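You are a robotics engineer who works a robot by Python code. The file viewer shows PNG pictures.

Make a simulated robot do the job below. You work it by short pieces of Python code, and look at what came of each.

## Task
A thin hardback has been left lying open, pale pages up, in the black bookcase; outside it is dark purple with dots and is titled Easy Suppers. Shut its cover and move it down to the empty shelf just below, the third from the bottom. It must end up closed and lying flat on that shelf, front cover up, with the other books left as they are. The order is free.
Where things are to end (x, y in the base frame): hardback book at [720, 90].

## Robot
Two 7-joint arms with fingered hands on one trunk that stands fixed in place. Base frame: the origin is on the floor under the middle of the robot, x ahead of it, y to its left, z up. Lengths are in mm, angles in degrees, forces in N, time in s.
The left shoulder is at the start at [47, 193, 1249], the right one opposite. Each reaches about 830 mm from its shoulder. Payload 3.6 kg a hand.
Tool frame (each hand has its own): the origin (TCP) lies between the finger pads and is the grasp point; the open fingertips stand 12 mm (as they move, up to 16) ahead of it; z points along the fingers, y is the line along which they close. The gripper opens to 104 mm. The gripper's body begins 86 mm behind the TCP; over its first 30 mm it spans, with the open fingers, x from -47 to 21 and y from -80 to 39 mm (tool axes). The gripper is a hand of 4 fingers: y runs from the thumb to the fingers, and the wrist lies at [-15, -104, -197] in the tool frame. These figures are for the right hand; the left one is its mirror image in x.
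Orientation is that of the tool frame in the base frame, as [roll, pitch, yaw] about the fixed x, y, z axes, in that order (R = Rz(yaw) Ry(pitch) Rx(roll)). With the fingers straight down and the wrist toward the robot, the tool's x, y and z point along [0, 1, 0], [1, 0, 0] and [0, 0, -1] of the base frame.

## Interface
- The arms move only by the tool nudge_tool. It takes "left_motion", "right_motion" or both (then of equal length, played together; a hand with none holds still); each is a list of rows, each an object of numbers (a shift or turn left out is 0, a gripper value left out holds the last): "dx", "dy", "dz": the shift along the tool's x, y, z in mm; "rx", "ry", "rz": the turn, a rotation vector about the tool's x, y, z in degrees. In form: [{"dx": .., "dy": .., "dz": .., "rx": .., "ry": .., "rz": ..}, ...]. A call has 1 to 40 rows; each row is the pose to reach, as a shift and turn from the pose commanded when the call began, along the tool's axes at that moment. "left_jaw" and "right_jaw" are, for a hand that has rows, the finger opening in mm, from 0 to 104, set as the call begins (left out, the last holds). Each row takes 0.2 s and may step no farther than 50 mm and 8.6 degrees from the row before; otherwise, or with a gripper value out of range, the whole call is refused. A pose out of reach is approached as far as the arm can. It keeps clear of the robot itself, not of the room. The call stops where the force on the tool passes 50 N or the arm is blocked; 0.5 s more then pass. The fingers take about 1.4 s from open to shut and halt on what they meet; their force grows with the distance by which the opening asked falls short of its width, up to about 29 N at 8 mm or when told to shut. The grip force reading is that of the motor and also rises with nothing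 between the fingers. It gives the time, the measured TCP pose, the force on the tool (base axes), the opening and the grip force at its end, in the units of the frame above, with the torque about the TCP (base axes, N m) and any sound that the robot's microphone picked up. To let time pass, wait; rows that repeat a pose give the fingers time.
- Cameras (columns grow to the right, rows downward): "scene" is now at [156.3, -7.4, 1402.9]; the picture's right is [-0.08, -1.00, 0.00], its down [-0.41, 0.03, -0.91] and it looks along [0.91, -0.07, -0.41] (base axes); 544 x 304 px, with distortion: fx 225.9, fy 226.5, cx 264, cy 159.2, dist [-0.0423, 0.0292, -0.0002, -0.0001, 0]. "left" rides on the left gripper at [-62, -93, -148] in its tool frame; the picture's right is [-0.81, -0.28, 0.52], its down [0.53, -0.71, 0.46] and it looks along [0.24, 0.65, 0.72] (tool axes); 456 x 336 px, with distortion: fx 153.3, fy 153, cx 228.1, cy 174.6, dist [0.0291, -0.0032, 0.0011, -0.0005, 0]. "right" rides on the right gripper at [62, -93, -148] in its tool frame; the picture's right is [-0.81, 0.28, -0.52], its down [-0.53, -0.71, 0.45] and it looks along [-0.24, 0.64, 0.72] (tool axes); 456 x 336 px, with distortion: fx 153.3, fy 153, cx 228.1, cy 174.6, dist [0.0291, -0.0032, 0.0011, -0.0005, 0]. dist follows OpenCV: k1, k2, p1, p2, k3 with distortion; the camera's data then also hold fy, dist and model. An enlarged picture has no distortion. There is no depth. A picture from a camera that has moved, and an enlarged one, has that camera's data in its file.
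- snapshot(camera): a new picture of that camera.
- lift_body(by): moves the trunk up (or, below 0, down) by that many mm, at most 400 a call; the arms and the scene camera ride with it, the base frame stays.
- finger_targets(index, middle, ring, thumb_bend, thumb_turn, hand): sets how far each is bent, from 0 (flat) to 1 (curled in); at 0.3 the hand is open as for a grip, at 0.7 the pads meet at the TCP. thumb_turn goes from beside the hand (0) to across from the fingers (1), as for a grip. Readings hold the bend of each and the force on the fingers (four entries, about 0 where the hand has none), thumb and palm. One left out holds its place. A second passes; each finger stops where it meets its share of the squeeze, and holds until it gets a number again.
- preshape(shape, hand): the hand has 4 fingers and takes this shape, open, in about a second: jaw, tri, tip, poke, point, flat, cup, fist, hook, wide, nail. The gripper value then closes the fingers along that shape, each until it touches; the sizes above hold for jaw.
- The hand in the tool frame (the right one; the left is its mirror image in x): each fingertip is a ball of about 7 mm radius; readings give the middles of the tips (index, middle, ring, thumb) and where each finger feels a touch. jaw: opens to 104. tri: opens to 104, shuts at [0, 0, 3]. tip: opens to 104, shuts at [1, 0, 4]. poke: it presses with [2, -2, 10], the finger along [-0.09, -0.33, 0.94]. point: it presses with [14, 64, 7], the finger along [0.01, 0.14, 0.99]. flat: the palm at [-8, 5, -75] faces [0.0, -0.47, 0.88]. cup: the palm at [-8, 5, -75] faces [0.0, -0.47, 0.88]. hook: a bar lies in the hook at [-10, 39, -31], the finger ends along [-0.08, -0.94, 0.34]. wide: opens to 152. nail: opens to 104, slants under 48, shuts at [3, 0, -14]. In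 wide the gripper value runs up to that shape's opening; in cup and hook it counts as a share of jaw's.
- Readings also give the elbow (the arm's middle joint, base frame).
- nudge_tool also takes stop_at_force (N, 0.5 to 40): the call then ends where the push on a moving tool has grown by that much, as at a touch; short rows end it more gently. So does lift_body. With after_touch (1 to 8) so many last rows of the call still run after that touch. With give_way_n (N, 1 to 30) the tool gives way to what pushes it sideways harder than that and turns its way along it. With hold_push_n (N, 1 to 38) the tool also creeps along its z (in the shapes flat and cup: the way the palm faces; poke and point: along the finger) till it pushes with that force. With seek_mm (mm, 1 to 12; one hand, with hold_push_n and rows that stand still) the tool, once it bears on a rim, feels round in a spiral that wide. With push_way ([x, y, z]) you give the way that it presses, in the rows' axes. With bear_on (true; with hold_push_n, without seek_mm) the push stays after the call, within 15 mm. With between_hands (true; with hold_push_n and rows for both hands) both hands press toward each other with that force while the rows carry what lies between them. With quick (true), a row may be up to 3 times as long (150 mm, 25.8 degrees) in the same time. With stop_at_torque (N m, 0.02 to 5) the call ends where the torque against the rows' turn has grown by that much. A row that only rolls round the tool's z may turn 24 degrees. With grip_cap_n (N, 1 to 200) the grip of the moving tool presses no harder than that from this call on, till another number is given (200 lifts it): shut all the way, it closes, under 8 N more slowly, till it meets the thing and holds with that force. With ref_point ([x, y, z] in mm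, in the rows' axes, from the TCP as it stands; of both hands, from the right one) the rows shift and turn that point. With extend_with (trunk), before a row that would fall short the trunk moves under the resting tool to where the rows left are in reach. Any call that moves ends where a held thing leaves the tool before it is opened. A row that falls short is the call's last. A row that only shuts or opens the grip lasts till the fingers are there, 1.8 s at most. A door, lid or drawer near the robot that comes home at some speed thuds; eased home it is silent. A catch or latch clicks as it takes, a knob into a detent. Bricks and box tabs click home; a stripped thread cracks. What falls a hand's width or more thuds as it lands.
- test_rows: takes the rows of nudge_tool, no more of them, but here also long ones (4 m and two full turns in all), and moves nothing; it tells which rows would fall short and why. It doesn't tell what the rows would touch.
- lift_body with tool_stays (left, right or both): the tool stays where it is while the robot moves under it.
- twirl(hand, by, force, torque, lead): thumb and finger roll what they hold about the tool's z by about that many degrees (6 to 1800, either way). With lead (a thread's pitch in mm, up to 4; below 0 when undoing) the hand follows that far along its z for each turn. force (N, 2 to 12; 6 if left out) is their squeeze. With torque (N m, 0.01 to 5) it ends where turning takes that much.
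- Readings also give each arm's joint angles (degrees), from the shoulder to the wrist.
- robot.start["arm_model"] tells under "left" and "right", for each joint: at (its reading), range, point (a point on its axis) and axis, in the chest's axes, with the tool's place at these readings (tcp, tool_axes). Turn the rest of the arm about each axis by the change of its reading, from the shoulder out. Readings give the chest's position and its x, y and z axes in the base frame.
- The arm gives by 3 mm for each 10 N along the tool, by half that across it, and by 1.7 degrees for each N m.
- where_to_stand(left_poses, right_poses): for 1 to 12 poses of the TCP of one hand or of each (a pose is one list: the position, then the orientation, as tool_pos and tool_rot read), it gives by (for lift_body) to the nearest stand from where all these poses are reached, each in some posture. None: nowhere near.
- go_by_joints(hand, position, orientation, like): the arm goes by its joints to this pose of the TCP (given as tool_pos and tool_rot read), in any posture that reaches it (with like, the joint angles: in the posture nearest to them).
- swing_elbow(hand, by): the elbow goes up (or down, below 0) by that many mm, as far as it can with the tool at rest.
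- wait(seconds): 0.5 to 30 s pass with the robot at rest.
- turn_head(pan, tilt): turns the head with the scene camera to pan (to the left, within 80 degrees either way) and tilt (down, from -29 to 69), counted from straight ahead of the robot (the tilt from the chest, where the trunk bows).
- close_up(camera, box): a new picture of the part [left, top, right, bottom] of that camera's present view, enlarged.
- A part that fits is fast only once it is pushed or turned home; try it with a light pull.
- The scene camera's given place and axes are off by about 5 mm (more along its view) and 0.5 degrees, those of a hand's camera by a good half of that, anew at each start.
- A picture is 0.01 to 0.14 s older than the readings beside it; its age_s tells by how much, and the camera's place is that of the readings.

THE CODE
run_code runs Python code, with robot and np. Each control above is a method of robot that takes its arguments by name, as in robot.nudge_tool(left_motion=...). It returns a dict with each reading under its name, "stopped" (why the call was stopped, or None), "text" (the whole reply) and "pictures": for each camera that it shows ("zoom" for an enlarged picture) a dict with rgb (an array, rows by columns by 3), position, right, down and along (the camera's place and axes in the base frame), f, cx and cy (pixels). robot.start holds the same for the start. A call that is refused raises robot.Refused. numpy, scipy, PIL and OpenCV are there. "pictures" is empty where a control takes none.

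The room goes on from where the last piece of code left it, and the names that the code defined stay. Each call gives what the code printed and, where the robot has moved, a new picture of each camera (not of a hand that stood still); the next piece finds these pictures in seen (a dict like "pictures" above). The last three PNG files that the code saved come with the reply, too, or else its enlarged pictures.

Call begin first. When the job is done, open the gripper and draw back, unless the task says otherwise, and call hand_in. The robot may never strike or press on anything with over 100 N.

Request:
begin()

```text
The code runs in /workdir/runs/start0.
time: 0.0
left_tool_pos: [407.2, 254.8, 1519.7]
left_tool_rot: [-180.0, 0.0, 90.0]
left_contact_force: [-1.0, -0.7, 0.2]
left_moment: [0.03, -0.02, 0.0]
left_grip_width: 103.7
left_gripper_force: 0.1
left_shape: jaw
left_bend: [0.3, 0.3, 0.3, 0.3, 0.97]
left_finger forces: [0.0, 0.0, 0.0, 0.0, 0.0, 0.0]
left_fingertips: [[-6.3, 57.8, 2.7], [10.5, 59.4, 4.0], [27.8, 59.3, -0.1], [-0.2, -58.6, 2.4]]
left_joint angles: [7.1, 144.5, 57.9, 64.8, 121.3, -98.5, 22.4]
left_elbow: [120.6, 354.0, 1506.8]
right_tool_pos: [401.9, -121.5, 1488.1]
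right_tool_rot: [180.0, -0.1, 89.9]
right_contact_force: [-0.1, 0.5, 0.4]
right_moment: [0.0, 0.03, -0.02]
right_grip_width: 103.7
right_gripper_force: 0.2
right_shape: jaw
right_bend: [0.3, 0.3, 0.3, 0.3, 0.97]
right_finger forces: [0.1, 0.0, 0.0, 0.0, 0.0, 0.0]
right_fingertips: [[6.4, 57.5, 3.2], [-10.5, 58.4, 3.7], [-28.6, 58.9, -0.4], [0.1, -59.2, 1.9]]
right_joint angles: [159.7, 29.0, -72.9, 76.5, 96.4, -115.2, 50.8]
right_elbow: [225.3, -320.0, 1473.7]
trunk travel left (down, up): [-475.0, 61.0]
chest position: [28.6, 0.3, 1254.7]
chest axes: [[0.9416, 0.0, -0.3368], [0.0, 1.0, 0.0], [0.3368, 0.0, 0.9416]]
head pan, tilt: [-4.4, 24.4]
at 0 s; pictures: scene, right, left
```

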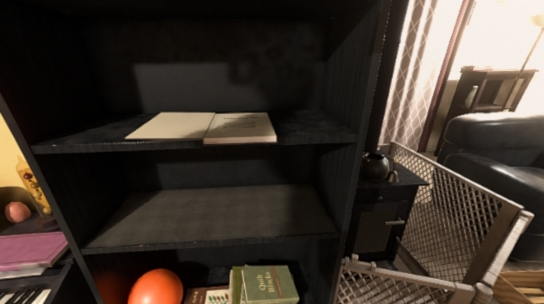

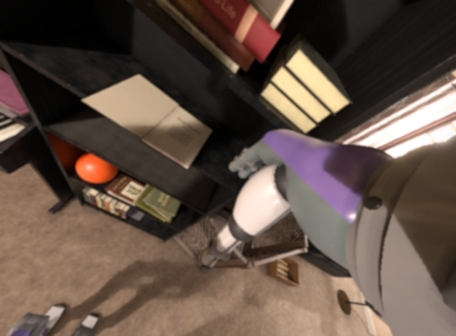

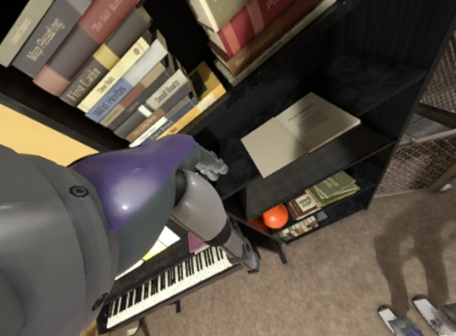

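```python
import json
print(robot.start.keys())
print(json.dumps(robot.start["arm_model"],default=str))
for k,v in robot.start['pictures'].items():
    print(k,{a:b for a,b in v.items() if a!='rgb'})
from PIL import Image
S0=robot.start['pictures']
z1=robot.close_up(camera='scene',box=[110,80,300,170])
print({a:b for a,b in z1['pictures']['zoom'].items() if a!='rgb'}, z1['pictures']['zoom']['rgb'].shape)
z2=robot.close_up(camera='right',box=[70,60,230,190])
z3=robot.close_up(camera='left',box=[225,75,385,195])
```

```text
dict_keys(['stopped', 'text', 'time', 'left_tool_pos', 'left_tool_rot', 'left_contact_force', 'left_moment', 'left_grip_width', 'left_gripper_force', 'left_shape', 'left_bend', 'left_finger forces', 'left_fingertips', 'left_joint angles', 'left_elbow', 'right_tool_pos', 'right_tool_rot', 'right_contact_force', 'right_moment', 'right_grip_width', 'right_gripper_force', 'right_shape', 'right_bend', 'right_finger forces', 'right_fingertips', 'right_joint angles', 'right_elbow', 'trunk travel left (down, up)', 'chest position', 'chest axes', 'head pan, tilt', 'pictures', 'arm_model'])
{"left": {"at": [7.12, 144.54, 57.91, 64.75, 121.34, -98.48, 22.38], "range": [[-66.0, 170.0], [-23.0, 147.0], [-147.0, 147.0], [2.0, 144.0], [-164.0, 164.0], [-115.0, 115.0], [-172.0, 172.0]], "point": [[20.0, 124.6, 0.0], [20.0, 192.6, 0.0], [10.5, 246.9, 75.6], [2.1, 353.5, 268.3], [28.5, 342.6, 360.7], [102.7, 268.9, 526.2], [148.6, 268.9, 496.0]], "axis": [[0.0, -1.0, 0.0], [0.9923, 0.0, 0.124], [0.101, -0.5801, -0.8083], [0.8789, 0.4328, -0.2008], [-0.3786, 0.3767, -0.8454], [-0.2093, -0.9246, -0.3183], [-0.8358, 0.0002, 0.549]], "slides": [false, false, false, false, false, false, false], "tcp": [267.5, 253.8, 375.7], "tool_axes": [[0.0003, 1.0, 0.0], [0.9414, -0.0003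, 0.3372], [0.3372, -0.0001, -0.9414]]}, "right": {"at": [159.68, 28.96, -72.91, 76.54, 96.41, -115.17, 50.83], "range": [[-66.0, 170.0], [-23.0, 147.0], [-147.0, 147.0], [2.0, 144.0], [-164.0, 164.0], [-115.0, 115.0], [-172.0, 172.0]], "point": [[20.0, -124.6, 0.0], [20.0, -192.6, 0.0], [48.4, -237.9, 76.8], [111.5, -319.3, 271.6], [117.1, -274.1, 356.9], [109.1, -136.9, 496.4], [155.0, -136.9, 466.2]], "axis": [[0.0, -1.0, 0.0], [0.9377, 0.0, -0.3473], [0.3039, -0.4842, 0.8205], [-0.9458, -0.2571, 0.1986], [-0.0408, 0.7006, 0.7123], [0.4258, -0.6328, 0.6468], [0.8355, 0.0004, -0.5495]], "slides": [false, false, false, false, false, false, false], "tcp": [273.8, -121.8, 345.8], "tool_axes": [[0.0004, 1.0, 0.0015], [0.9417, -0.0009, 0.3365], [0.3365, 0.0012, -0.9417]]}}
scene {'position': array([ 156.3,   -7.4, 1402.9]), 'right': array([-0.0768, -0.997 ,  0.    ]), 'down': array([-0.4123,  0.0317, -0.9105]), 'along': array([ 0.9078, -0.0699, -0.4135]), 'f': 225.9, 'cx': 264.0, 'cy': 159.2, 'fy': 226.5, 'dist': array([-0.0423,  0.0292, -0.0002, -0.0001,  0.    ]), 'model': 'radial', 'age_s': 0.081}
right {'position': array([ 309.2,  -58.7, 1637.3]), 'right': array([ 0.2744, -0.8119,  0.5154]), 'down': array([-0.7139, -0.5311, -0.4564]), 'along': array([ 0.6443, -0.2427, -0.7253]), 'f': 153.3, 'cx': 228.1, 'cy': 174.6, 'fy': 153.0, 'dist': array([ 0.0291, -0.0032,  0.0011, -0.0005,  0.    ]), 'model': 'radial', 'age_s': 0.076}
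left {'position': array([ 313.2,  192.1, 1668.7]), 'right': array([-0.2753, -0.8099, -0.5179]), 'down': array([-0.7126,  0.5336, -0.4557]), 'along': array([ 0.6454,  0.2436, -0.724 ]), 'f': 153.3, 'cx': 228.1, 'cy': 174.6, 'fy': 153.0, 'dist': array([ 0.0291, -0.0032,  0.0011, -0.0005,  0.    ]), 'model': 'radial', 'age_s': 0.085}
{'position': array([ 156.3,   -7.4, 1402.9]), 'right': array([-0.0768, -0.997 ,  0.    ]), 'down': array([-0.4123,  0.0317, -0.9105]), 'along': array([ 0.9078, -0.0699, -0.4135]), 'f': 638.4, 'cx': 441.5, 'cy': 251.3, 'age_s': 0.081} (307, 544, 3)
at 0 s; pictures: 002_zoom.png, 003_zoom.png, 004_zoom.png
```

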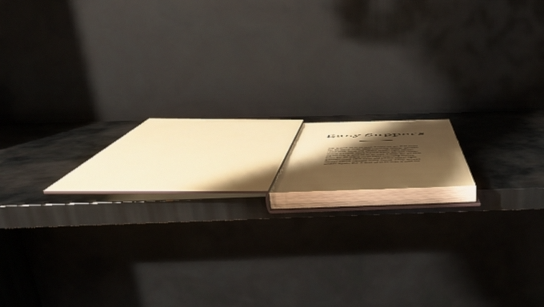

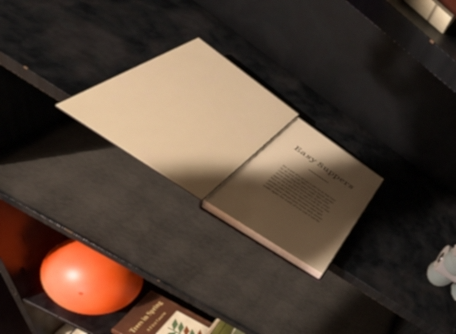

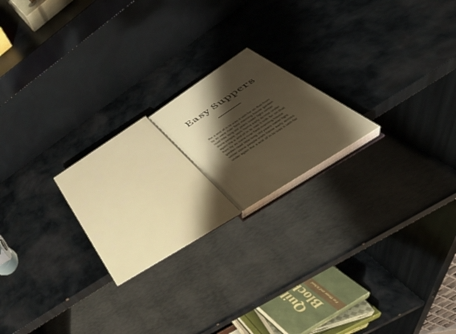

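```python
import cv2
from scipy.spatial.transform import Rotation as Rot
np.set_printoptions(precision=1,suppress=True,linewidth=160)
def ray(p,u,v):
    f=p['f'];fy=p.get('fy',f)
    if 'dist' in p and p['dist'] is not None:
        K=np.array([[f,0,p['cx']],[0,fy,p['cy']],[0,0,1.]])
        x,y=cv2.undistortPoints(np.array([[[u,v]]],float),K,np.array(p['dist'],float))[0,0]
    else:
        x,y=(u-p['cx'])/f,(v-p['cy'])/fy
    d=np.array(p['along'])+x*np.array(p['right'])+y*np.array(p['down'])
    return np.array(p['position'],float),d/np.linalg.norm(d)
def tri(*obs):
    A=np.zeros((3,3));b=np.zeros(3);rs=[]
    for p,u,v in obs:
        o,d=ray(p,u,v);M=np.eye(3)-np.outer(d,d);A+=M;b+=M@o;rs.append((o,M))
    X=np.linalg.solve(A,b)
    return X,np.array([np.linalg.norm(M@(X-o)) for o,M in rs])
def onz(p,u,v,z,ax=2):
    o,d=ray(p,u,v);return o+d*(z-o[ax])/d[ax]
def proj(p,X):
    X=np.array(X,float)-np.array(p['position'])
    c=np.array([X@p['right'],X@p['down'],X@p['along']])
    f=p['f'];fy=p.get('fy',f)
    K=np.array([[f,0,p['cx']],[0,fy,p['cy']],[0,0,1.]])
    d=np.array(p['dist'],float) if p.get('dist') is not None else np.zeros(5)
    return cv2.projectPoints(c[None],np.zeros(3),np.zeros(3),K,d)[0][0,0]
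A,B,C=[z['pictures']['zoom'] for z in (z1,z2,z3)]
pts={'cover near left':[(43,192),(55,104),(118,286)],
'cover far left':[(150,118),(198,38),(53,178)],
'far spine':[(303,120),(298,116),(147,116)],
'far right':[(449,120),(383,179),(247,48)],
'near right top':[(476,186),(321,273),(380,126)],
'near spine top':[(270,192),(203,199),(242,210)]}
for k,v in pts.items():
    print(k,*tri(*[(p,*uv) for p,uv in zip((A,B,C),v)]))
def save(p,name,s=3,gamma=0.55,box=None):
    im=p['rgb']
    if box: im=im[box[1]:box[3],box[0]:box[2]]
    im=(255*(im/255.)**gamma).astype(np.uint8)
    Image.fromarray(cv2.resize(im,None,fx=s,fy=s,interpolation=cv2.INTER_CUBIC)).save(name)
save(S0['scene'],'a.png',2.5);save(S0['right'],'b.png',2.5);save(S0['left'],'c.png',2.5)
```

```text
cover near left [ 581.2  226.3 1265. ] [2.6 3.8 2.8]
cover far left [ 792.   226.7 1266.2] [1.3 2.  1.2]
far spine [ 787.5   79.4 1262.6] [1.3 0.9 1.5]
far right [ 787.4  -62.4 1259.7] [1.3 1.7 0.6]
near right top [ 584.2  -62.8 1259.3] [2.3 3.1 1.2]
near spine top [ 583.7   78.9 1260. ] [2.4 3.1 2.6]
at 0 s; pictures: a.png, b.png, c.png
```

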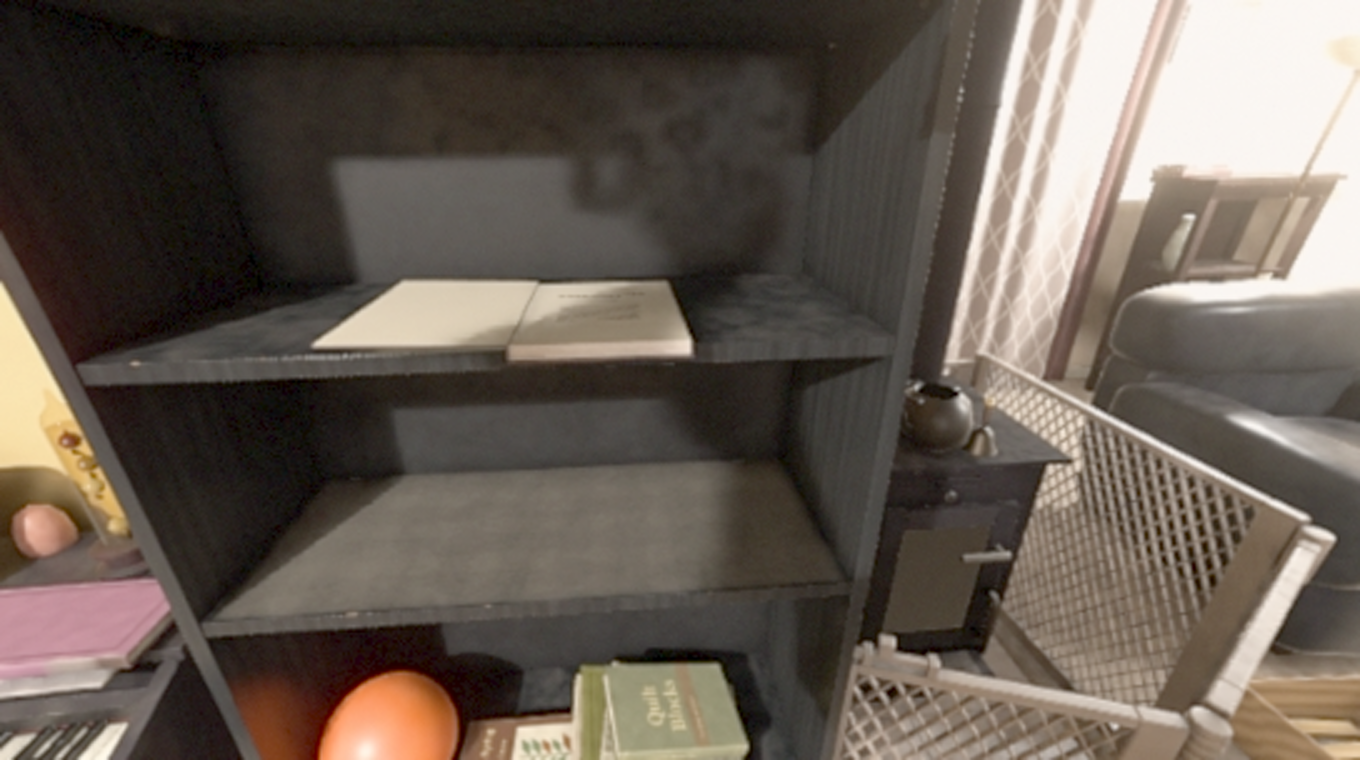

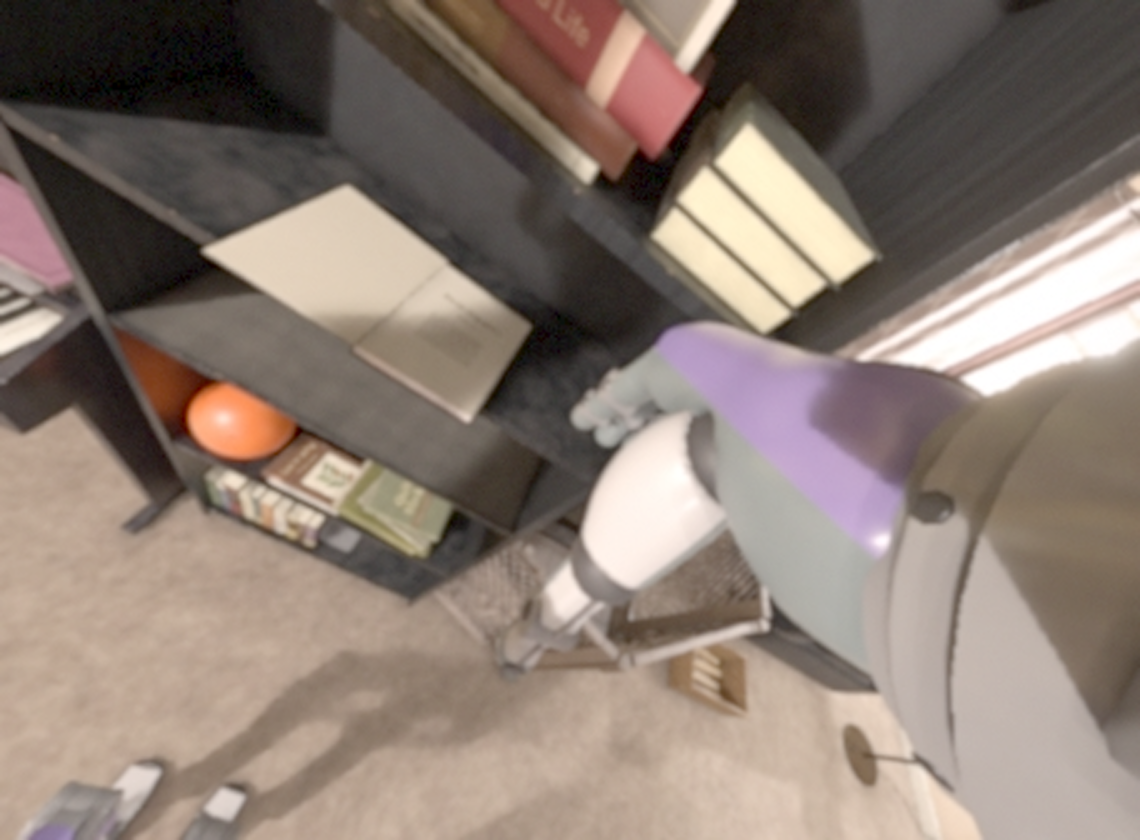

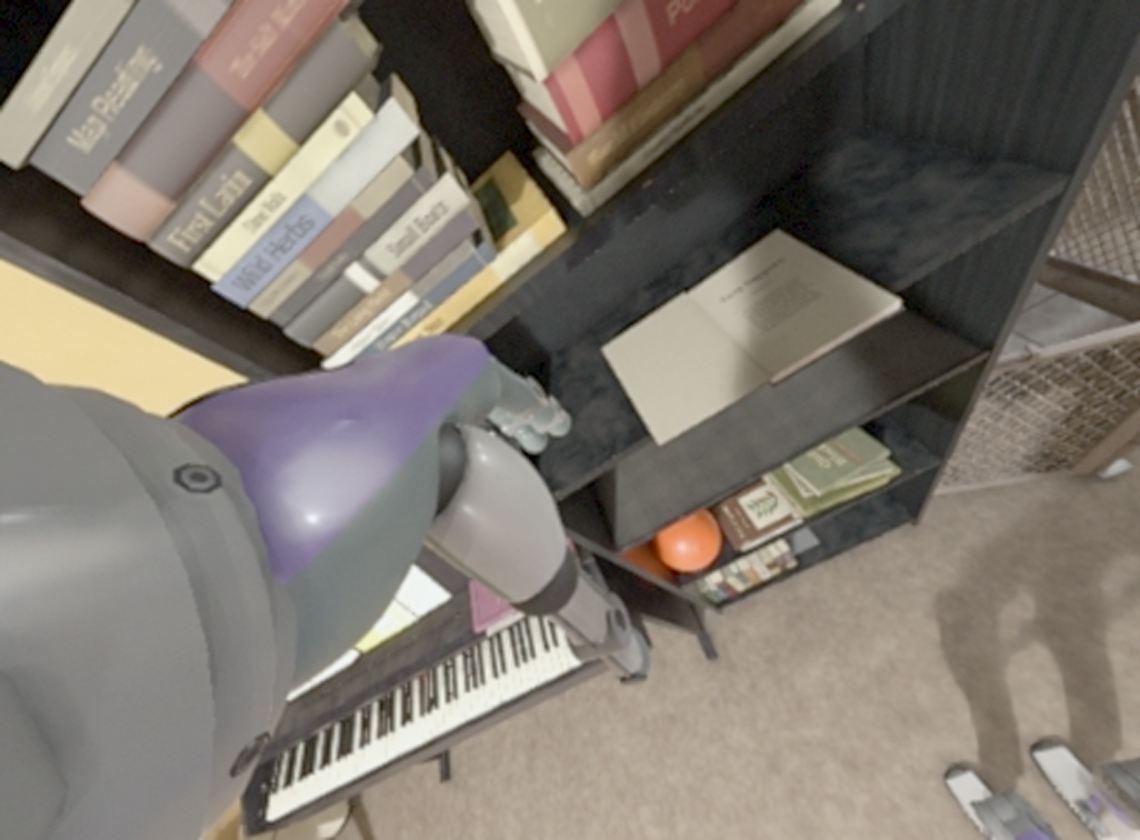

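```python
s,r,l=S0['scene'],S0['right'],S0['left']
def q(p,u,v,k=2.5): return (p,(u+.5)/k-.5,(v+.5)/k-.5)
print('top FR',*tri(q(s,890,337),q(l,1065,178)))
print('top FL',*tri(q(s,80,365),q(r,2,103)))
print('low FL',*tri(q(s,203,622),q(r,110,316),q(l,618,548)))
print('low FR',*tri(q(s,850,580),q(r,515,530),q(l,988,352)))
print('top BR',*tri(q(s,805,275),q(l,862,135)))
for uv in [(265,285),(805,275),(80,365),(890,337),(300,360),(700,345)]: print(onz(*q(s,*uv),1243))
for uv in [(203,622),(850,580),(328,480),(778,460)]: print(onz(*q(s,*uv),920))
for uv in [(205,45),(830,45)]: print(onz(*q(s,*uv),890,0))
print('upper shelf',*tri(q(r,590,190),q(l,840,3)))
z4=robot.close_up(camera='scene',box=[180,110,290,160])
z5=robot.close_up(camera='scene',box=[110,110,220,160])
```

```text
top FR [ 618.7 -248.  1245.2] [0.7 0.7]
top FL [ 628.8  443.7 1235.6] [0.5 0.5]
low FL [620.  426.9 962.5] [5.4 5.5 7.6]
low FR [ 623.4 -249.2  963. ] [4.9 6.3 3.6]
top BR [ 874.9 -247.4 1242.9] [5.3 5.3]
[ 889.9  435.9 1243. ]
[ 888.7 -256.4 1243. ]
[ 607.5  422.7 1243. ]
[ 626.3 -252.6 1243. ]
[ 606.1  253.9 1243. ]
[ 616.7  -76.9 1243. ]
[656.5 466.2 920. ]
[ 667.5 -278.1  920. ]
[947.  460.7 920. ]
[ 954.9 -265.7  920. ]
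[ 890.   424.1 1499.3]
[ 890.  -259.1 1507.3]
upper shelf [ 638.8  -41.8 1517.3] [0.4 0.4]
at 0 s; pictures: 005_zoom.png, 006_zoom.png
```

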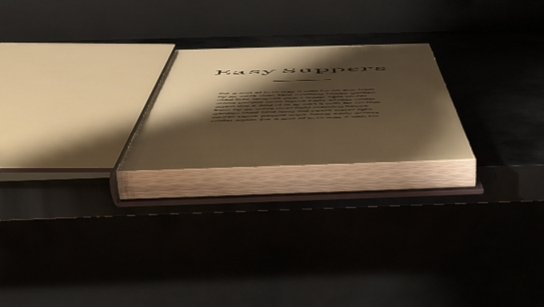

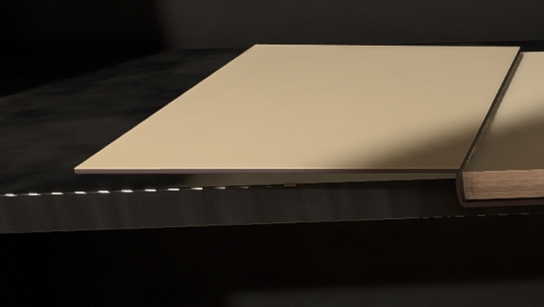

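```python
from scipy.optimize import least_squares
AM=robot.start['arm_model']
ST=dict(robot.start)
def upd(res):
    for k,v in res.items():
        if k not in('pictures',): ST[k]=v
    return res
def RM(rpy): return Rot.from_euler('xyz',rpy,degrees=True).as_matrix()
def RPY(R): return Rot.from_matrix(R).as_euler('xyz',degrees=True)
def rv(ax,deg): 
    ax=np.array(ax,float);return Rot.from_rotvec(ax/np.linalg.norm(ax)*np.radians(deg)).as_matrix()
def pose(h): return np.array(ST[h+'_tool_pos'],float),RM(ST[h+'_tool_rot'])
def fk(h,qq,chest=None):
    m=AM[h];R=np.eye(3);t=np.zeros(3);P=[]
    for i in range(7):
        Ri=rv(m['axis'][i],qq[i]-m['at'][i]);p=np.array(m['point'][i])
        P.append(R@p+t)
        t=t+R@(p-Ri@p);R=R@Ri
    cp,cR=chest if chest else (np.array(ST['chest position']),np.array(ST['chest axes']).T)
    return cp+cR@(R@np.array(m['tcp'])+t), cR@R@np.array(m['tool_axes']).T,[cp+cR@p for p in P]
print(fk('left',ST['left_joint angles'])[:2],pose('left'))
def ik(h,p,R,q0,w=0.02,chest=None):
    rg=np.array(AM[h]['range'])
    q0=np.clip(q0,rg[:,0]+1,rg[:,1]-1)
    def f(x):
        pp,RR,_=fk(h,x,chest)
        return np.r_[pp-p,Rot.from_matrix(RR@R.T).as_rotvec()*200,w*(x-q0)]
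    s=least_squares(f,q0,bounds=(rg[:,0],rg[:,1]))
    return s.x,np.linalg.norm(s.fun[:6])
RF=np.array([[0,0,1],[1,0,0],[0,1,0.]]) # cols: x=+y, y=+z, z=+x
print(RPY(RF))
rng=np.random.default_rng(0)
def sols(h,p,R,n=20,chest=None):
    rg=np.array(AM[h]['range']);out=[]
    for i in range(n):
        x,e=ik(h,np.array(p,float),R,(rg[:,0]+rg[:,1])/2+(rg[:,1]-rg[:,0])*rng.uniform(-.35,.35,7),chest=chest)
        if e<2: out.append(x)
    return out
for roll,p in [(-160,[600,190,1262]),(-90,[600,80,1372]),(-10,[600,-25,1290])]:
    print(roll)
    for x in sols('left',p,rv([1,0,0],roll)@RF,8): print(x,fk('left',x)[2][3])
print('right');
for x in sols('right',[610,8,1253],RF,8): print(x,fk('right',x)[2][3])
```

```text
(array([ 407.1,  254.4, 1518. ]), array([[-0.,  1., -0.],
       [ 1.,  0.,  0.],
       [ 0., -0., -1.]])) (array([ 407.2,  254.8, 1519.7]), array([[ 0.,  1., -0.],
       [ 1., -0.,  0.],
       [ 0., -0., -1.]]))
[90.  0. 90.]
-160
[ 72.4  -2.6  -8.1 114.3 164.  113.6 -14.5] [ 312.6  174.5 1082. ]
[  82.2   24.5  -31.4  114.3 -164.   113.6   19.3] [ 316.3  308.5 1135.9]
[  79.    19.   -25.7  114.3    9.2 -115.  -167.8] [ 317.9  282.7 1117.7]
[  72.1  -23.     6.8  114.3  -35.5 -103.9  144.7] [ 293.8   74.1 1095.1]
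[  90.8   34.2  -44.5  114.3 -151.8  108.6   32.3] [ 309.3  351.1 1180.1]
[ -26.3  140.3   55.9  114.3 -119.    69.6   69.6] [ 242.3  373.8 1413.8]
[  87.7   31.3  -40.1  114.4   24.6 -110.4 -151.6] [ 312.   339.1 1165.3]
[ 104.3   42.1  -62.6  114.4   39.5 -100.7 -135.5] [ 296.6  382.7 1238. ]
-90
[ 138.9   15.8 -104.2  100.1   31.5 -115.  -169.4] [ 319.8  250.7 1391.8]
[ 73.6 -23.  -20.8 100.1 112.5  84.9 -67.4] [ 292.4   61.4 1103.4]
[ 80.6  -9.7 -32.5 100.  -54.9 -98.9 120.3] [ 325.7  124.6 1121.1]
[  87.5   -0.7  -42.3  100.1  -43.5 -108.2  128.5] [ 344.3  169.6 1150.3]
[ 73.7 -23.  -20.8 100.  -67.5 -85.  112.7] [ 292.4   61.4 1103.5]
[  95.1    6.3  -52.2  100.1  -31.5 -115.   138. ] [ 354.5  204.4 1186.4]
[ 82.1  -7.5 -34.7 100.1 127.6 101.3 -58. ] [ 330.7  135.7 1126.8]
[ 73.6 -23.  -20.8 100.1 112.5  84.9 -67.4] [ 292.4   61.4 1103.4]
-10
[ 72.    9.2 -58.2 102.  -66.3 -67.4  84.9] [ 303.7  218.1 1069.4]
[  45.3  -23.   -22.4  102.    86.5   23.2 -105.8] [ 194.1   60.7 1004.6]
[ 85.7  15.1 -74.2 102.  -56.7 -81.2  92.7] [ 332.5  247.1 1129.7]
[  61.9    1.3  -45.9  102.   106.1   54.5 -100.4] [ 272.4  179.1 1030.2]
[ 49.5 -14.8 -29.2 102.  -86.3 -33.1  74.2] [ 217.8   99.4 1002.1]
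right
[ 78.3  20.  -70.5 102.5 -62.7 -69.9  89. ] [ 310.7 -273.2 1098.5]
[ 43.6 -14.7 -22.  102.5 -92.4 -18.2  73.2] [ 193.4 -102.5  985.6]
[ 41.5 -20.3 -17.4 102.5 -99.7 -11.8  75.9] [180.8 -75.7 989.5]
[ 44.2 -13.4 -23.1 102.5 -91.3 -19.7  73.2] [ 196.5 -108.8  985.3]
[ 57.1   6.4 -43.4 102.5 -76.6 -44.9  78.2] [ 253.8 -207.1 1012.6]
at 0 s; pictures: none, as the robot has not moved
```

```python
def rows_to(h,wps,step=35,astep=7,start=None):
    p0,R0=start if start else CMD[h]
    rows=[];pp,RR=p0,R0
    for p,R in wps:
        p=np.array(p,float);R=RR if R is None else R
        w=Rot.from_matrix(R@RR.T).as_rotvec()
        n=max(1,int(np.ceil(max(np.linalg.norm(p-pp)/step,np.degrees(np.linalg.norm(w))/astep)-1e-6)))
        for i in range(1,n+1):
            pi=pp+(p-pp)*i/n;Ri=Rot.from_rotvec(w*i/n).as_matrix()@RR
            d=R0.T@(pi-p0);a=np.degrees(Rot.from_matrix(R0.T@Ri).as_rotvec())
            rows.append(dict(zip(['dx','dy','dz','rx','ry','rz'],map(float,np.r_[d,a]))))
        pp,RR=p,R
    return rows
CMD={h:pose(h) for h in('left','right')}
def arc(a,r=115,x=600): return np.array([x,80+r*np.cos(np.radians(a)),1262+r*np.sin(np.radians(a))])
for name,r0,r1 in [('A',-120,-45),('B',40,125)]:
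    print(name)
    for x in sols('left',arc(0),rv([1,0,0],r0)@RF,7):
        tr=[x];es=[]
        for a in np.linspace(0,165,9):
            y,e=ik('left',arc(a),rv([1,0,0],r0+(r1-r0)*a/165)@RF,tr[-1]);tr.append(y);es.append(e)
        print(tr[0],tr[5],tr[-1],round(max(es),1))
for roll in(-120,40,0,90):
    print(roll,robot.test_rows(left_motion=rows_to('left',[([480,200,1262],rv([1,0,0],roll)@RF)]))['text'])
print(robot.test_rows(right_motion=rows_to('right',[([460,-150,1300],RF)]))['text'])
```

```text
A
[  67.     4.8  -22.3  115.1  -33.8 -103.9  143.6] [  86.4    3.2  -42.8  103.   -44.1 -104.9  122.8] [ 84.6   1.7 -69.1  92.1 -56.2 -98.3 115.7] 0.0
[ 61.6 -15.6  -7.4 115.1 -48.6 -88.8 126.5] [ 75.1 -13.2 -26.3 103.  -61.2 -87.9 109.8] [ 68.7  -7.7 -50.5  92.1 -74.1 -80.3 107.4] 0.0
[  82.6   27.1  -46.2  115.1   -7.8 -114.3  172. ] [  98.5   13.1  -58.3  103.   -26.9 -114.7  137.3] [  99.2    5.   -85.6   92.1  -38.9 -110.2  126.9] 0.0
[ 61.  -23.   -2.3 115.1 -52.8 -82.7 121.4] [ 72.3 -19.3 -21.3 103.  -66.1 -81.5 106.7] [ 64.1 -11.8 -44.9  92.1 -79.6 -73.9 105.8] 0.0
[  81.7   26.3  -45.1  115.1   -8.9 -114.1  170.8] [  98.5   13.1  -58.3  103.   -26.9 -114.7  137.3] [  99.2    5.   -85.6   92.1  -38.9 -110.2  126.9] 0.0
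[ 116.2   39.5  -87.7  115.1 -155.4  109.3   26.9] [ 138.8   18.8 -105.8  103.  -154.   115.     3.9] [ 140.5  -10.2 -133.    92.1 -151.9  115.    -1.9] 0.0
[ 61.  -23.   -2.3 115.1 127.2  82.7 -58.6] [ 72.3 -19.3 -21.3 103.  113.9  81.5 -73.4] [ 64.1 -11.8 -44.9  92.1 100.4  73.8 -74.2] 0.0
B
[  45.6    5.8   11.4  115.8 -115.6   37.8   95.2] [  77.    14.6   -9.5  113.5 -135.9   67.8  101. ] [  87.    10.2  -38.6  107.6 -149.3   82.    90.2] 0.0
[ 44.2  28.8  -4.7 115.8  52.1 -16.2 -56. ] [ 83.2  32.5 -25.9 113.5  47.9 -53.2 -62.9] [ 97.6  20.2 -53.  107.7  38.1 -73.3 -76.9] 0.0
[ 53.   51.9 -27.9 115.8 -47.7 -14.3  60.2] [ 139.    54.3 -101.6  113.6   20.1  -21.5    4.5] [ 157.7   20.4 -126.6  107.7   41.6  -29.7  -17.6] 0.0
[ 49.7  47.3 -21.8 115.8 -31.8 -10.8  40.9] [130.5  54.9 -91.  113.6  28.7 -23.7  -8.1] [ 146.5   26.3 -112.6  107.7   46.7  -38.6  -33.8] 0.0
[ 46.4  39.9 -14.  115.8  11.7  -9.2  -8. ] [102.4  49.6 -55.3 113.5  44.9 -35.6 -39.4] [116.6  28.4 -76.6 107.7  45.1 -59.5 -60.1] 0.0
[-27.4 134.3  19.9 115.8 124.2  72.4 -61.6] [ -4.2 147.   26.6 113.5 139.4  30.2 -87.1] [ -25.7  147.    47.9  111.   164.    15.4 -155. ] 66.6
-120 left hand would fall short: row 16, 17, 18, 19, 20 (row 16: joint 4, 6, 7 at its end (1 is at the shoulder); short by 4.0 mm and 2.0 degrees; another posture of the arm reaches the last pose; with extend_with the robot looks for a place from which the rows are in reach)
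left fingertips at the last pose, as now bent (base frame): [[482.0, 252.0, 1238.0], [483.0, 245.0, 1223.0], [479.0, 237.0, 1208.0], [481.0, 148.0, 1291.0]]
40 left hand would fall short: row 10, 11, 12, 13, 14 (row 10: joint 4 at its end (1 is at the shoulder); short by 20.0 mm and 7.0 degrees; another posture of the arm reaches the last pose; with extend_with the robot looks for a place from which the rows are in reach)
left fingertips at the last pose, as now bent (base frame): [[482.0, 157.0, 1303.0], [483.0, 169.0, 1314.0], [479.0, 182.0, 1326.0], [481.0, 237.0, 1217.0]]
0 left hand would fall short: row 8, 9, 10, 11, 12, 13 (row 8: joint 4 at its end (1 is at the shoulder); short by 7.0 mm and 2.0 degrees; another posture of the arm reaches the last pose; with extend_with the robot looks for a place from which the rows are in reach)
left fingertips at the last pose, as now bent (base frame): [[482.0, 193.0, 1320.0], [483.0, 210.0, 1321.0], [479.0, 227.0, 1322.0], [481.0, 199.0, 1203.0]]
90 every row is in reach
left fingertips at the last pose, as now bent (base frame): [[482.0, 141.0, 1256.0], [483.0, 140.0, 1273.0], [479.0, 139.0, 1290.0], [481.0, 258.0, 1262.0]]
right hand would fall short: row 8, 9, 10, 11, 12, 13 (row 8: joint 4 at its end (1 is at the shoulder); short by 7.0 mm and 3.0 degrees; the last pose is in reach with the trunk moved by 50.0 mm; with extend_with the robot looks for a place from which the rows are in reach)
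right fingertips at the last pose, as now bent (base frame): [[463.0, -144.0, 1359.0], [464.0, -161.0, 1360.0], [460.0, -178.0, 1360.0], [462.0, -150.0, 1242.0]]
at 0 s; pictures: scene
```

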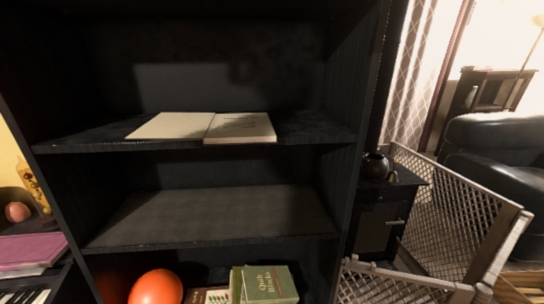

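```python
def rep(res,hs=('left','right')):
    print('t',res['time'],'stopped:',res['stopped'])
    for h in hs:
        print(h,'pos',res[h+'_tool_pos'],'rot',res[h+'_tool_rot'],'F',res[h+'_contact_force'],'M',res[h+'_moment'],'w',res[h+'_grip_width'],'g',res[h+'_gripper_force'])
        print('   ff',res[h+'_finger forces'],'q',res[h+'_joint angles'],'elb',res[h+'_elbow'])
    for ln in res['text'].split('\n'):
        if any(w in ln.lower() for w in('sound','short','touch','heard','thud','click')): print('  >>',ln)
def mv(h,wps,step=35,astep=7,hold=0,jaw=None,quiet=False,**kw):
    rows=rows_to(h,wps,step,astep)
    rows+= [rows[-1]]*hold
    a={h+'_motion':rows}
    if jaw is not None: a[h+'_jaw']=jaw
    res=upd(robot.nudge_tool(**a,**kw))
    R=CMD[h][1]
    for p,Ri in wps:
        if Ri is not None: R=Ri
    if res['stopped'] or 'short' in res['text'] or 'hold_push_n' in kw or 'give_way_n' in kw: CMD[h]=pose(h)
    else: CMD[h]=(np.array(wps[-1][0],float),R)
    if not quiet: rep(res,(h,))
    return res
def RX(a): return rv([1,0,0],a)@RF
def tips(h):
    p,R=pose(h);return np.array([p+R@np.array(t) for t in ST[h+'_fingertips']])
wp=[([500,220,1290],RX(85))]
t=robot.test_rows(left_motion=rows_to('left',wp))['text'];print(t)
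if 'every row' in t:
    res=mv('left',wp)
    print(res['text'])
```

```text
every row is in reach
left fingertips at the last pose, as now bent (base frame): [[502.0, 161.0, 1289.0], [503.0, 161.0, 1306.0], [499.0, 162.0, 1323.0], [501.0, 278.0, 1285.0]]
t 3.9 stopped: None
left pos [499.0, 217.2, 1290.3] rot [88.0, -85.2, 91.8] F [1.0, 0.0, 0.4] M [-0.01, 0.0, 0.02] w 103.7 g 0.0
   ff [0.0, 0.1, 0.0, 0.0, 0.0, 0.0] q [-6.7, 91.5, 36.0, 133.4, 29.6, -8.0, -18.8] elb [78.6, 504.8, 1261.7]
time: 3.9
left_tool_pos: [499.0, 217.2, 1290.3]
left_tool_rot: [88.0, -85.2, 91.8]
left_contact_force: [1.0, 0.0, 0.4]
left_moment: [-0.01, 0.0, 0.02]
left_grip_width: 103.7
left_gripper_force: 0.0
left_shape: jaw
left_bend: [0.3, 0.3, 0.3, 0.3, 0.97]
left_finger forces: [0.0, 0.1, 0.0, 0.0, 0.0, 0.0]
left_fingertips: [[-6.3, 57.8, 2.7], [10.5, 59.4, 4.0], [27.8, 59.3, -0.1], [-0.2, -58.6, 2.4]]
left_joint angles: [-6.7, 91.5, 36.0, 133.4, 29.6, -8.0, -18.8]
left_elbow: [78.6, 504.8, 1261.7]
right_tool_pos: [401.8, -121.5, 1488.2]
right_tool_rot: [180.0, -0.1, 89.9]
right_contact_force: [0.2, -0.3, 0.9]
right_moment: [0.01, 0.0, -0.07]
right_grip_width: 103.7
right_gripper_force: 0.1
right_shape: jaw
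right_bend: [0.3, 0.3, 0.3, 0.3, 0.97]
right_finger forces: [0.1, 0.0, 0.0, 0.1, 0.0, 0.1]
right_fingertips: [[6.4, 57.5, 3.2], [-10.5, 58.4, 3.7], [-28.6, 58.9, -0.4], [0.1, -59.2, 1.9]]
right_joint angles: [159.7, 29.0, -72.9, 76.5, 96.4, -115.2, 50.8]
right_elbow: [225.3, -320.0, 1473.7]
left joints allow a turn about the tool's z of: [0.0, 0.0]
trunk travel left (down, up): [-475.0, 61.0]
chest position: [28.6, 0.3, 1254.8]
chest axes: [[0.9416, 0.0, -0.3368], [0.0, 1.0, 0.0], [0.3368, 0.0, 0.9416]]
head pan, tilt: [-4.4, 24.4]
at 4 s; pictures: scene, left
```

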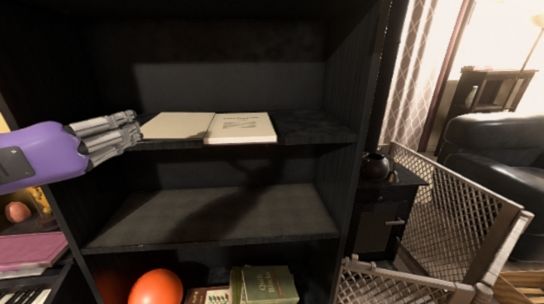

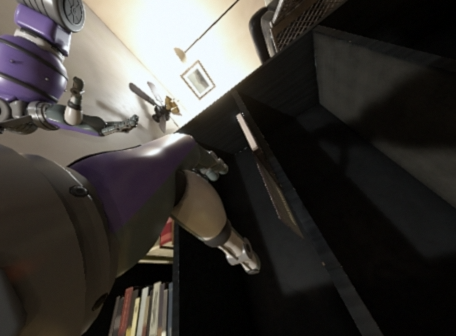

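```python
res=upd(robot.preshape(shape='tip',hand='left'))
print(res['left_bend'],res['left_fingertips'],res['left_grip_width'])
res=mv('left',[(CMD['left'][0],None)],jaw=45,hold=3)
print(res['left_bend'],res['left_fingertips'])
za=robot.close_up(camera='left',box=[170,100,350,280])['pictures']['zoom']
zb=robot.close_up(camera='scene',box=[20,80,200,200])['pictures']['zoom']
zc=robot.close_up(camera='right',box=[0,60,200,230])['pictures']['zoom']
save(za,'a.png',2,.5);save(zb,'b.png',2,.7);save(zc,'c.png',2,.7)
```

```text
[0.31, 0.9, 0.92, 0.3, 0.97] [[-0.5, 58.3, 3.2], [8.8, -4.4, -41.8], [24.9, -7.5, -50.7], [-0.2, -58.6, 2.4]] 103.3
t 7.0 stopped: None
left pos [499.0, 217.0, 1290.2] rot [89.8, -85.3, 90.1] F [-0.1, 0.2, -0.3] M [-0.02, -0.04, 0.01] w 43.6 g 0.0
   ff [0.0, 0.0, 0.0, 0.1, 0.1, 0.1] q [-6.6, 91.6, 36.0, 133.4, 29.8, -8.3, -18.8] elb [78.7, 504.2, 1260.8]
[0.52, 0.93, 0.95, 0.53, 1.0] [[0.5, 29.4, 3.6], [9.0, -4.5, -47.1], [24.9, -6.9, -55.6], [0.1, -30.3, 2.7]]
at 7 s; pictures: scene, left, a.png, b.png, c.png
```

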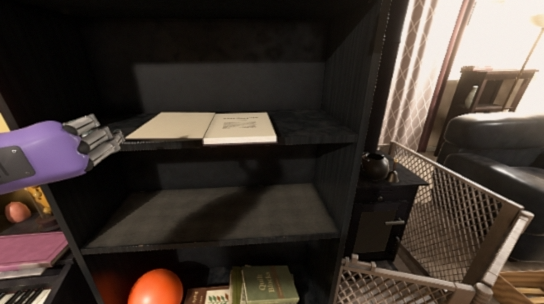

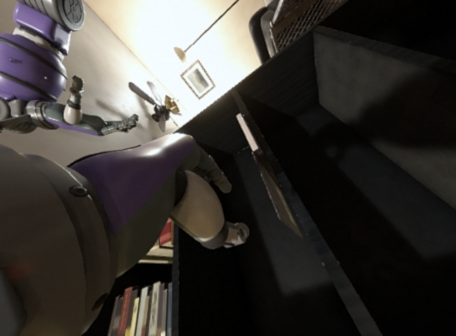

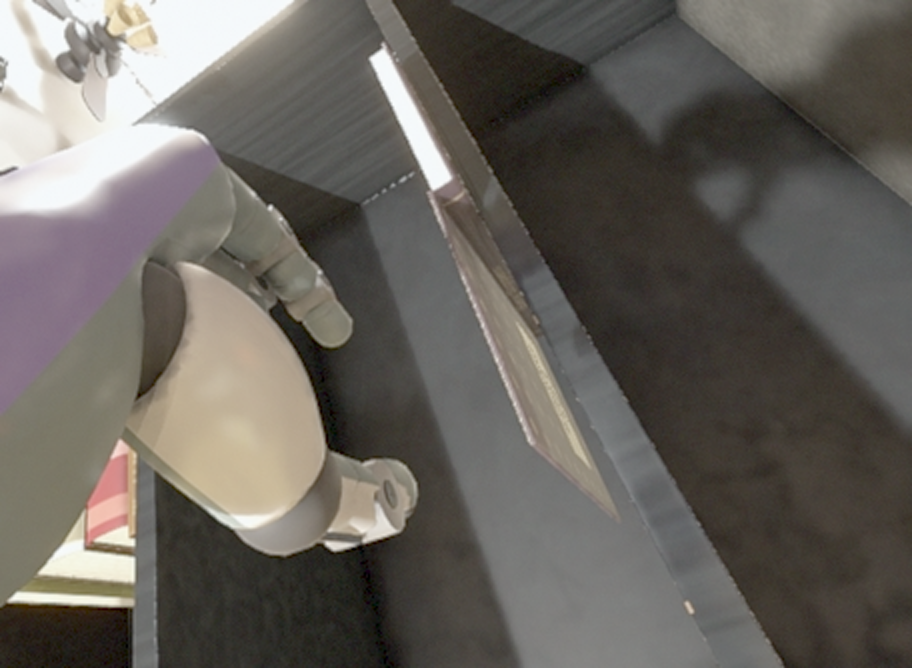

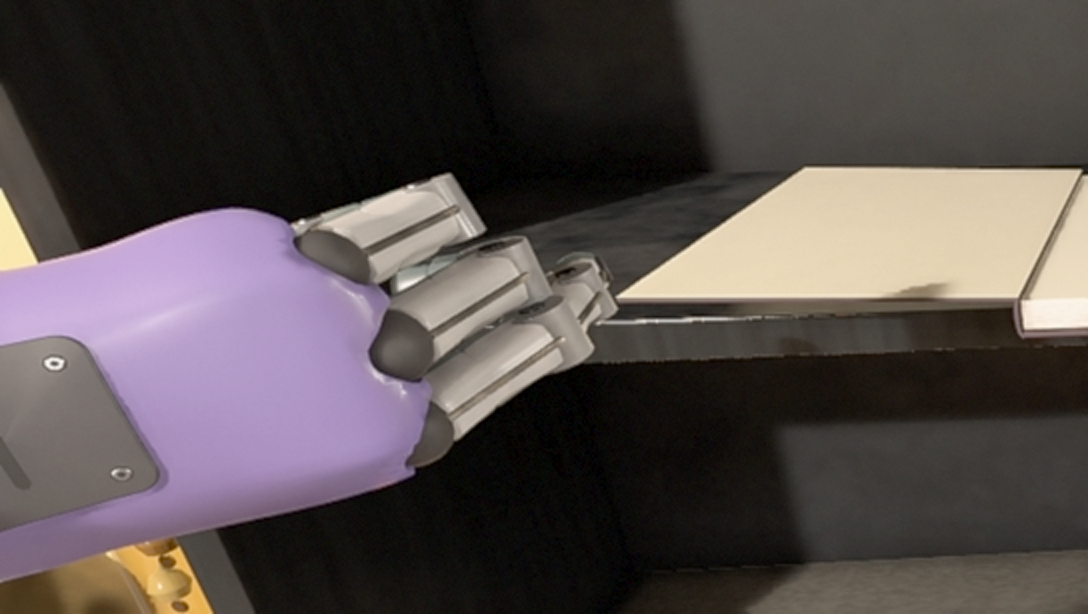

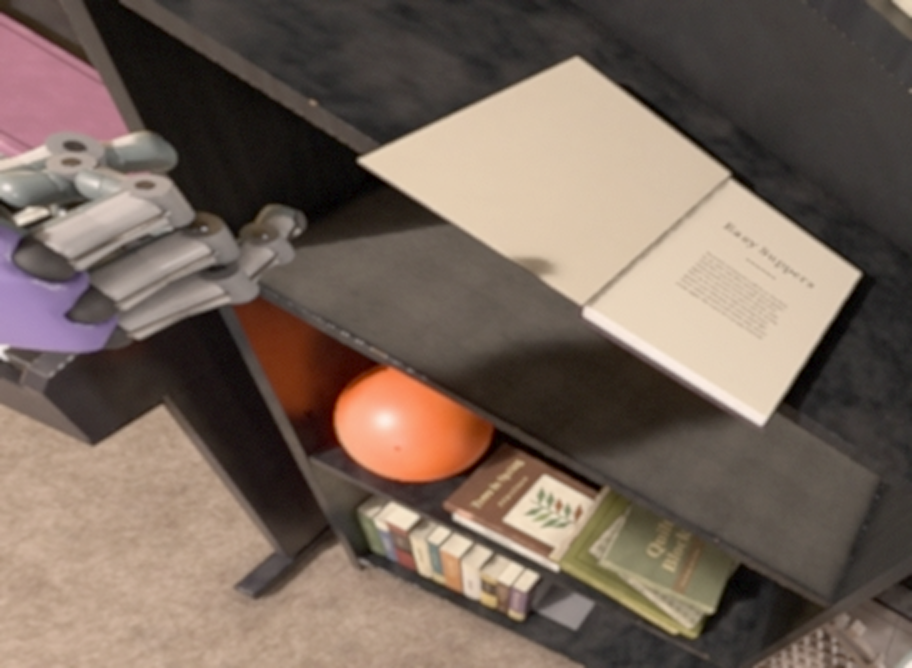

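```python
print('cover NL',*tri(q(za,530,441,2),q(zb,616,299,2),q(zc,358,161,2),(C,118,286)))
print('cover FL',*tri(q(za,620,522,2),q(zb,805,168,2),q(zc,578,57,2),(C,53,178)))
print('spine N',*tri(q(za,430,193,2),q(zb,1020,299,2),q(zc,586,303,2),(C,242,210)))
print('NR top',*tri(q(za,371,57,2),q(zc,765,419,2),(C,380,126)))
print('index',*tri(q(za,333,325,2),q(zc,283,222,2)),tips('left'))
# shelf front edge from below: rays on plane z=1243
for uv in [(367,0),(520,283),(720,680)]: print(onz(*q(za,*uv,2),620,0))
def arc(a,r=118,x=596): return np.array([x,80+r*np.cos(np.radians(a)),1263+r*np.sin(np.radians(a))])
def rollf(a): return 25+a*(130-25)/165
wp=[(arc(0,x=550),RX(25)),(arc(0),RX(25))]+[(arc(a),RX(rollf(a))) for a in np.linspace(0,165,17)[1:]]
rows=rows_to('left',wp);print(len(rows))
print(robot.test_rows(left_motion=rows)['text'])
```

```text
cover NL [ 585.6  228.7 1259.1] [3.8 2.3 4.2 4.8]
cover FL [ 801.2  229.9 1259.4] [4.7 3.3 3.8 3.8]
spine N [ 589.3   79.9 1254.4] [3.6 1.7 4.  5.5]
NR top [ 589.4  -64.4 1250.9] [2.2 3.9 4.4]
index [ 504.4  195.3 1290.4] [2.1 2.1] [[ 502.5  187.7 1293.1]
 [ 451.9  222.3 1298.8]
 [ 443.4  226.  1314.4]
 [ 501.8  247.2 1287.8]]
[ 620.  -189.  1234.5]
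[ 620.   140.8 1231.9]
[ 620.   314.5 1234.7]
27
left hand would fall short: row 26, 27 (row 26: joint 2 at its end (1 is at the shoulder); short by 20.0 mm and 6.0 degrees; another posture of the arm reaches the last pose; with extend_with the robot looks for a place from which the rows are in reach)
left fingertips at the last pose, as now bent (base frame): [[599.0, -58.0, 1274.0], [548.0, -38.0, 1303.0], [540.0, -46.0, 1317.0], [598.0, -12.0, 1313.0]]
at 7 s; pictures: scene
```

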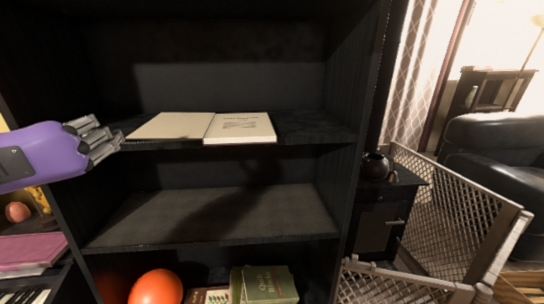

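```python
res=upd(robot.swing_elbow(hand='left',by=-140));rep(res,('left',))
def arc(a,r=120,x=598): return np.array([x,80+r*np.cos(np.radians(a)),1260+r*np.sin(np.radians(a))])
wp=[(arc(0,x=555),RX(25))]
t=robot.test_rows(left_motion=rows_to('left',wp))['text'];print(t)
if 'every row' in t:
    mv('left',wp,step=20,astep=5)
    wp=[(arc(0),RX(25))]+[(arc(a),RX(rollf(a))) for a in np.linspace(0,165,17)[1:]]
    print(robot.test_rows(left_motion=rows_to('left',wp))['text'])
    za=robot.close_up(camera='left',box=[170,100,350,280])['pictures']['zoom']
    zb=robot.close_up(camera='scene',box=[60,80,240,200])['pictures']['zoom']
    zc=robot.close_up(camera='right',box=[20,60,200,200])['pictures']['zoom']
    save(za,'a.png',2,.5);save(zb,'b.png',2,.7);save(zc,'c.png',2,.7)
    print(tips('left'))
```

```text
t 8.3 stopped: None
left pos [498.8, 216.8, 1290.3] rot [89.8, -85.3, 90.1] F [-0.5, 0.8, -0.6] M [-0.01, -0.02, -0.02] w 43.6 g 0.0
   ff [0.0, 0.0, 0.0, 0.1, 0.0, 0.0] q [-5.8, 91.3, 36.9, 133.6, 35.9, -8.8, -24.3] elb [80.3, 502.4, 1259.6]
every row is in reach
left fingertips at the last pose, as now bent (base frame): [[558.0, 186.0, 1287.0], [507.0, 209.0, 1260.0], [499.0, 225.0, 1264.0], [557.0, 212.0, 1233.0]]
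t 11.4 stopped: None
left pos [554.9, 197.5, 1260.5] rot [90.1, -24.7, 89.8] F [-0.8, 0.1, 0.2] M [-0.03, 0.01, 0.0] w 43.6 g 0.1
   ff [0.0, 0.1, 0.1, 0.0, 0.1, 0.0] q [-52.1, 113.9, 52.6, 125.8, -59.6, -66.6, 108.2] elb [189.3, 469.0, 1279.2]
left hand would fall short: row 16, 17, 18 (row 16: joint 2 at its end (1 is at the shoulder); short by 3.0 mm and 1.0 degrees; another posture of the arm reaches the last pose; with extend_with the robot looks for a place from which the rows are in reach)
left fingertips at the last pose, as now bent (base frame): [[601.0, -60.0, 1272.0], [550.0, -40.0, 1300.0], [542.0, -48.0, 1315.0], [600.0, -14.0, 1310.0]]
[[ 558.5  185.7 1287.4]
 [ 507.8  207.7 1260.2]
 [ 499.4  223.2 1264.7]
 [ 557.6  210.2 1233. ]]
at 11 s; pictures: scene, left, a.png, b.png, c.png
```

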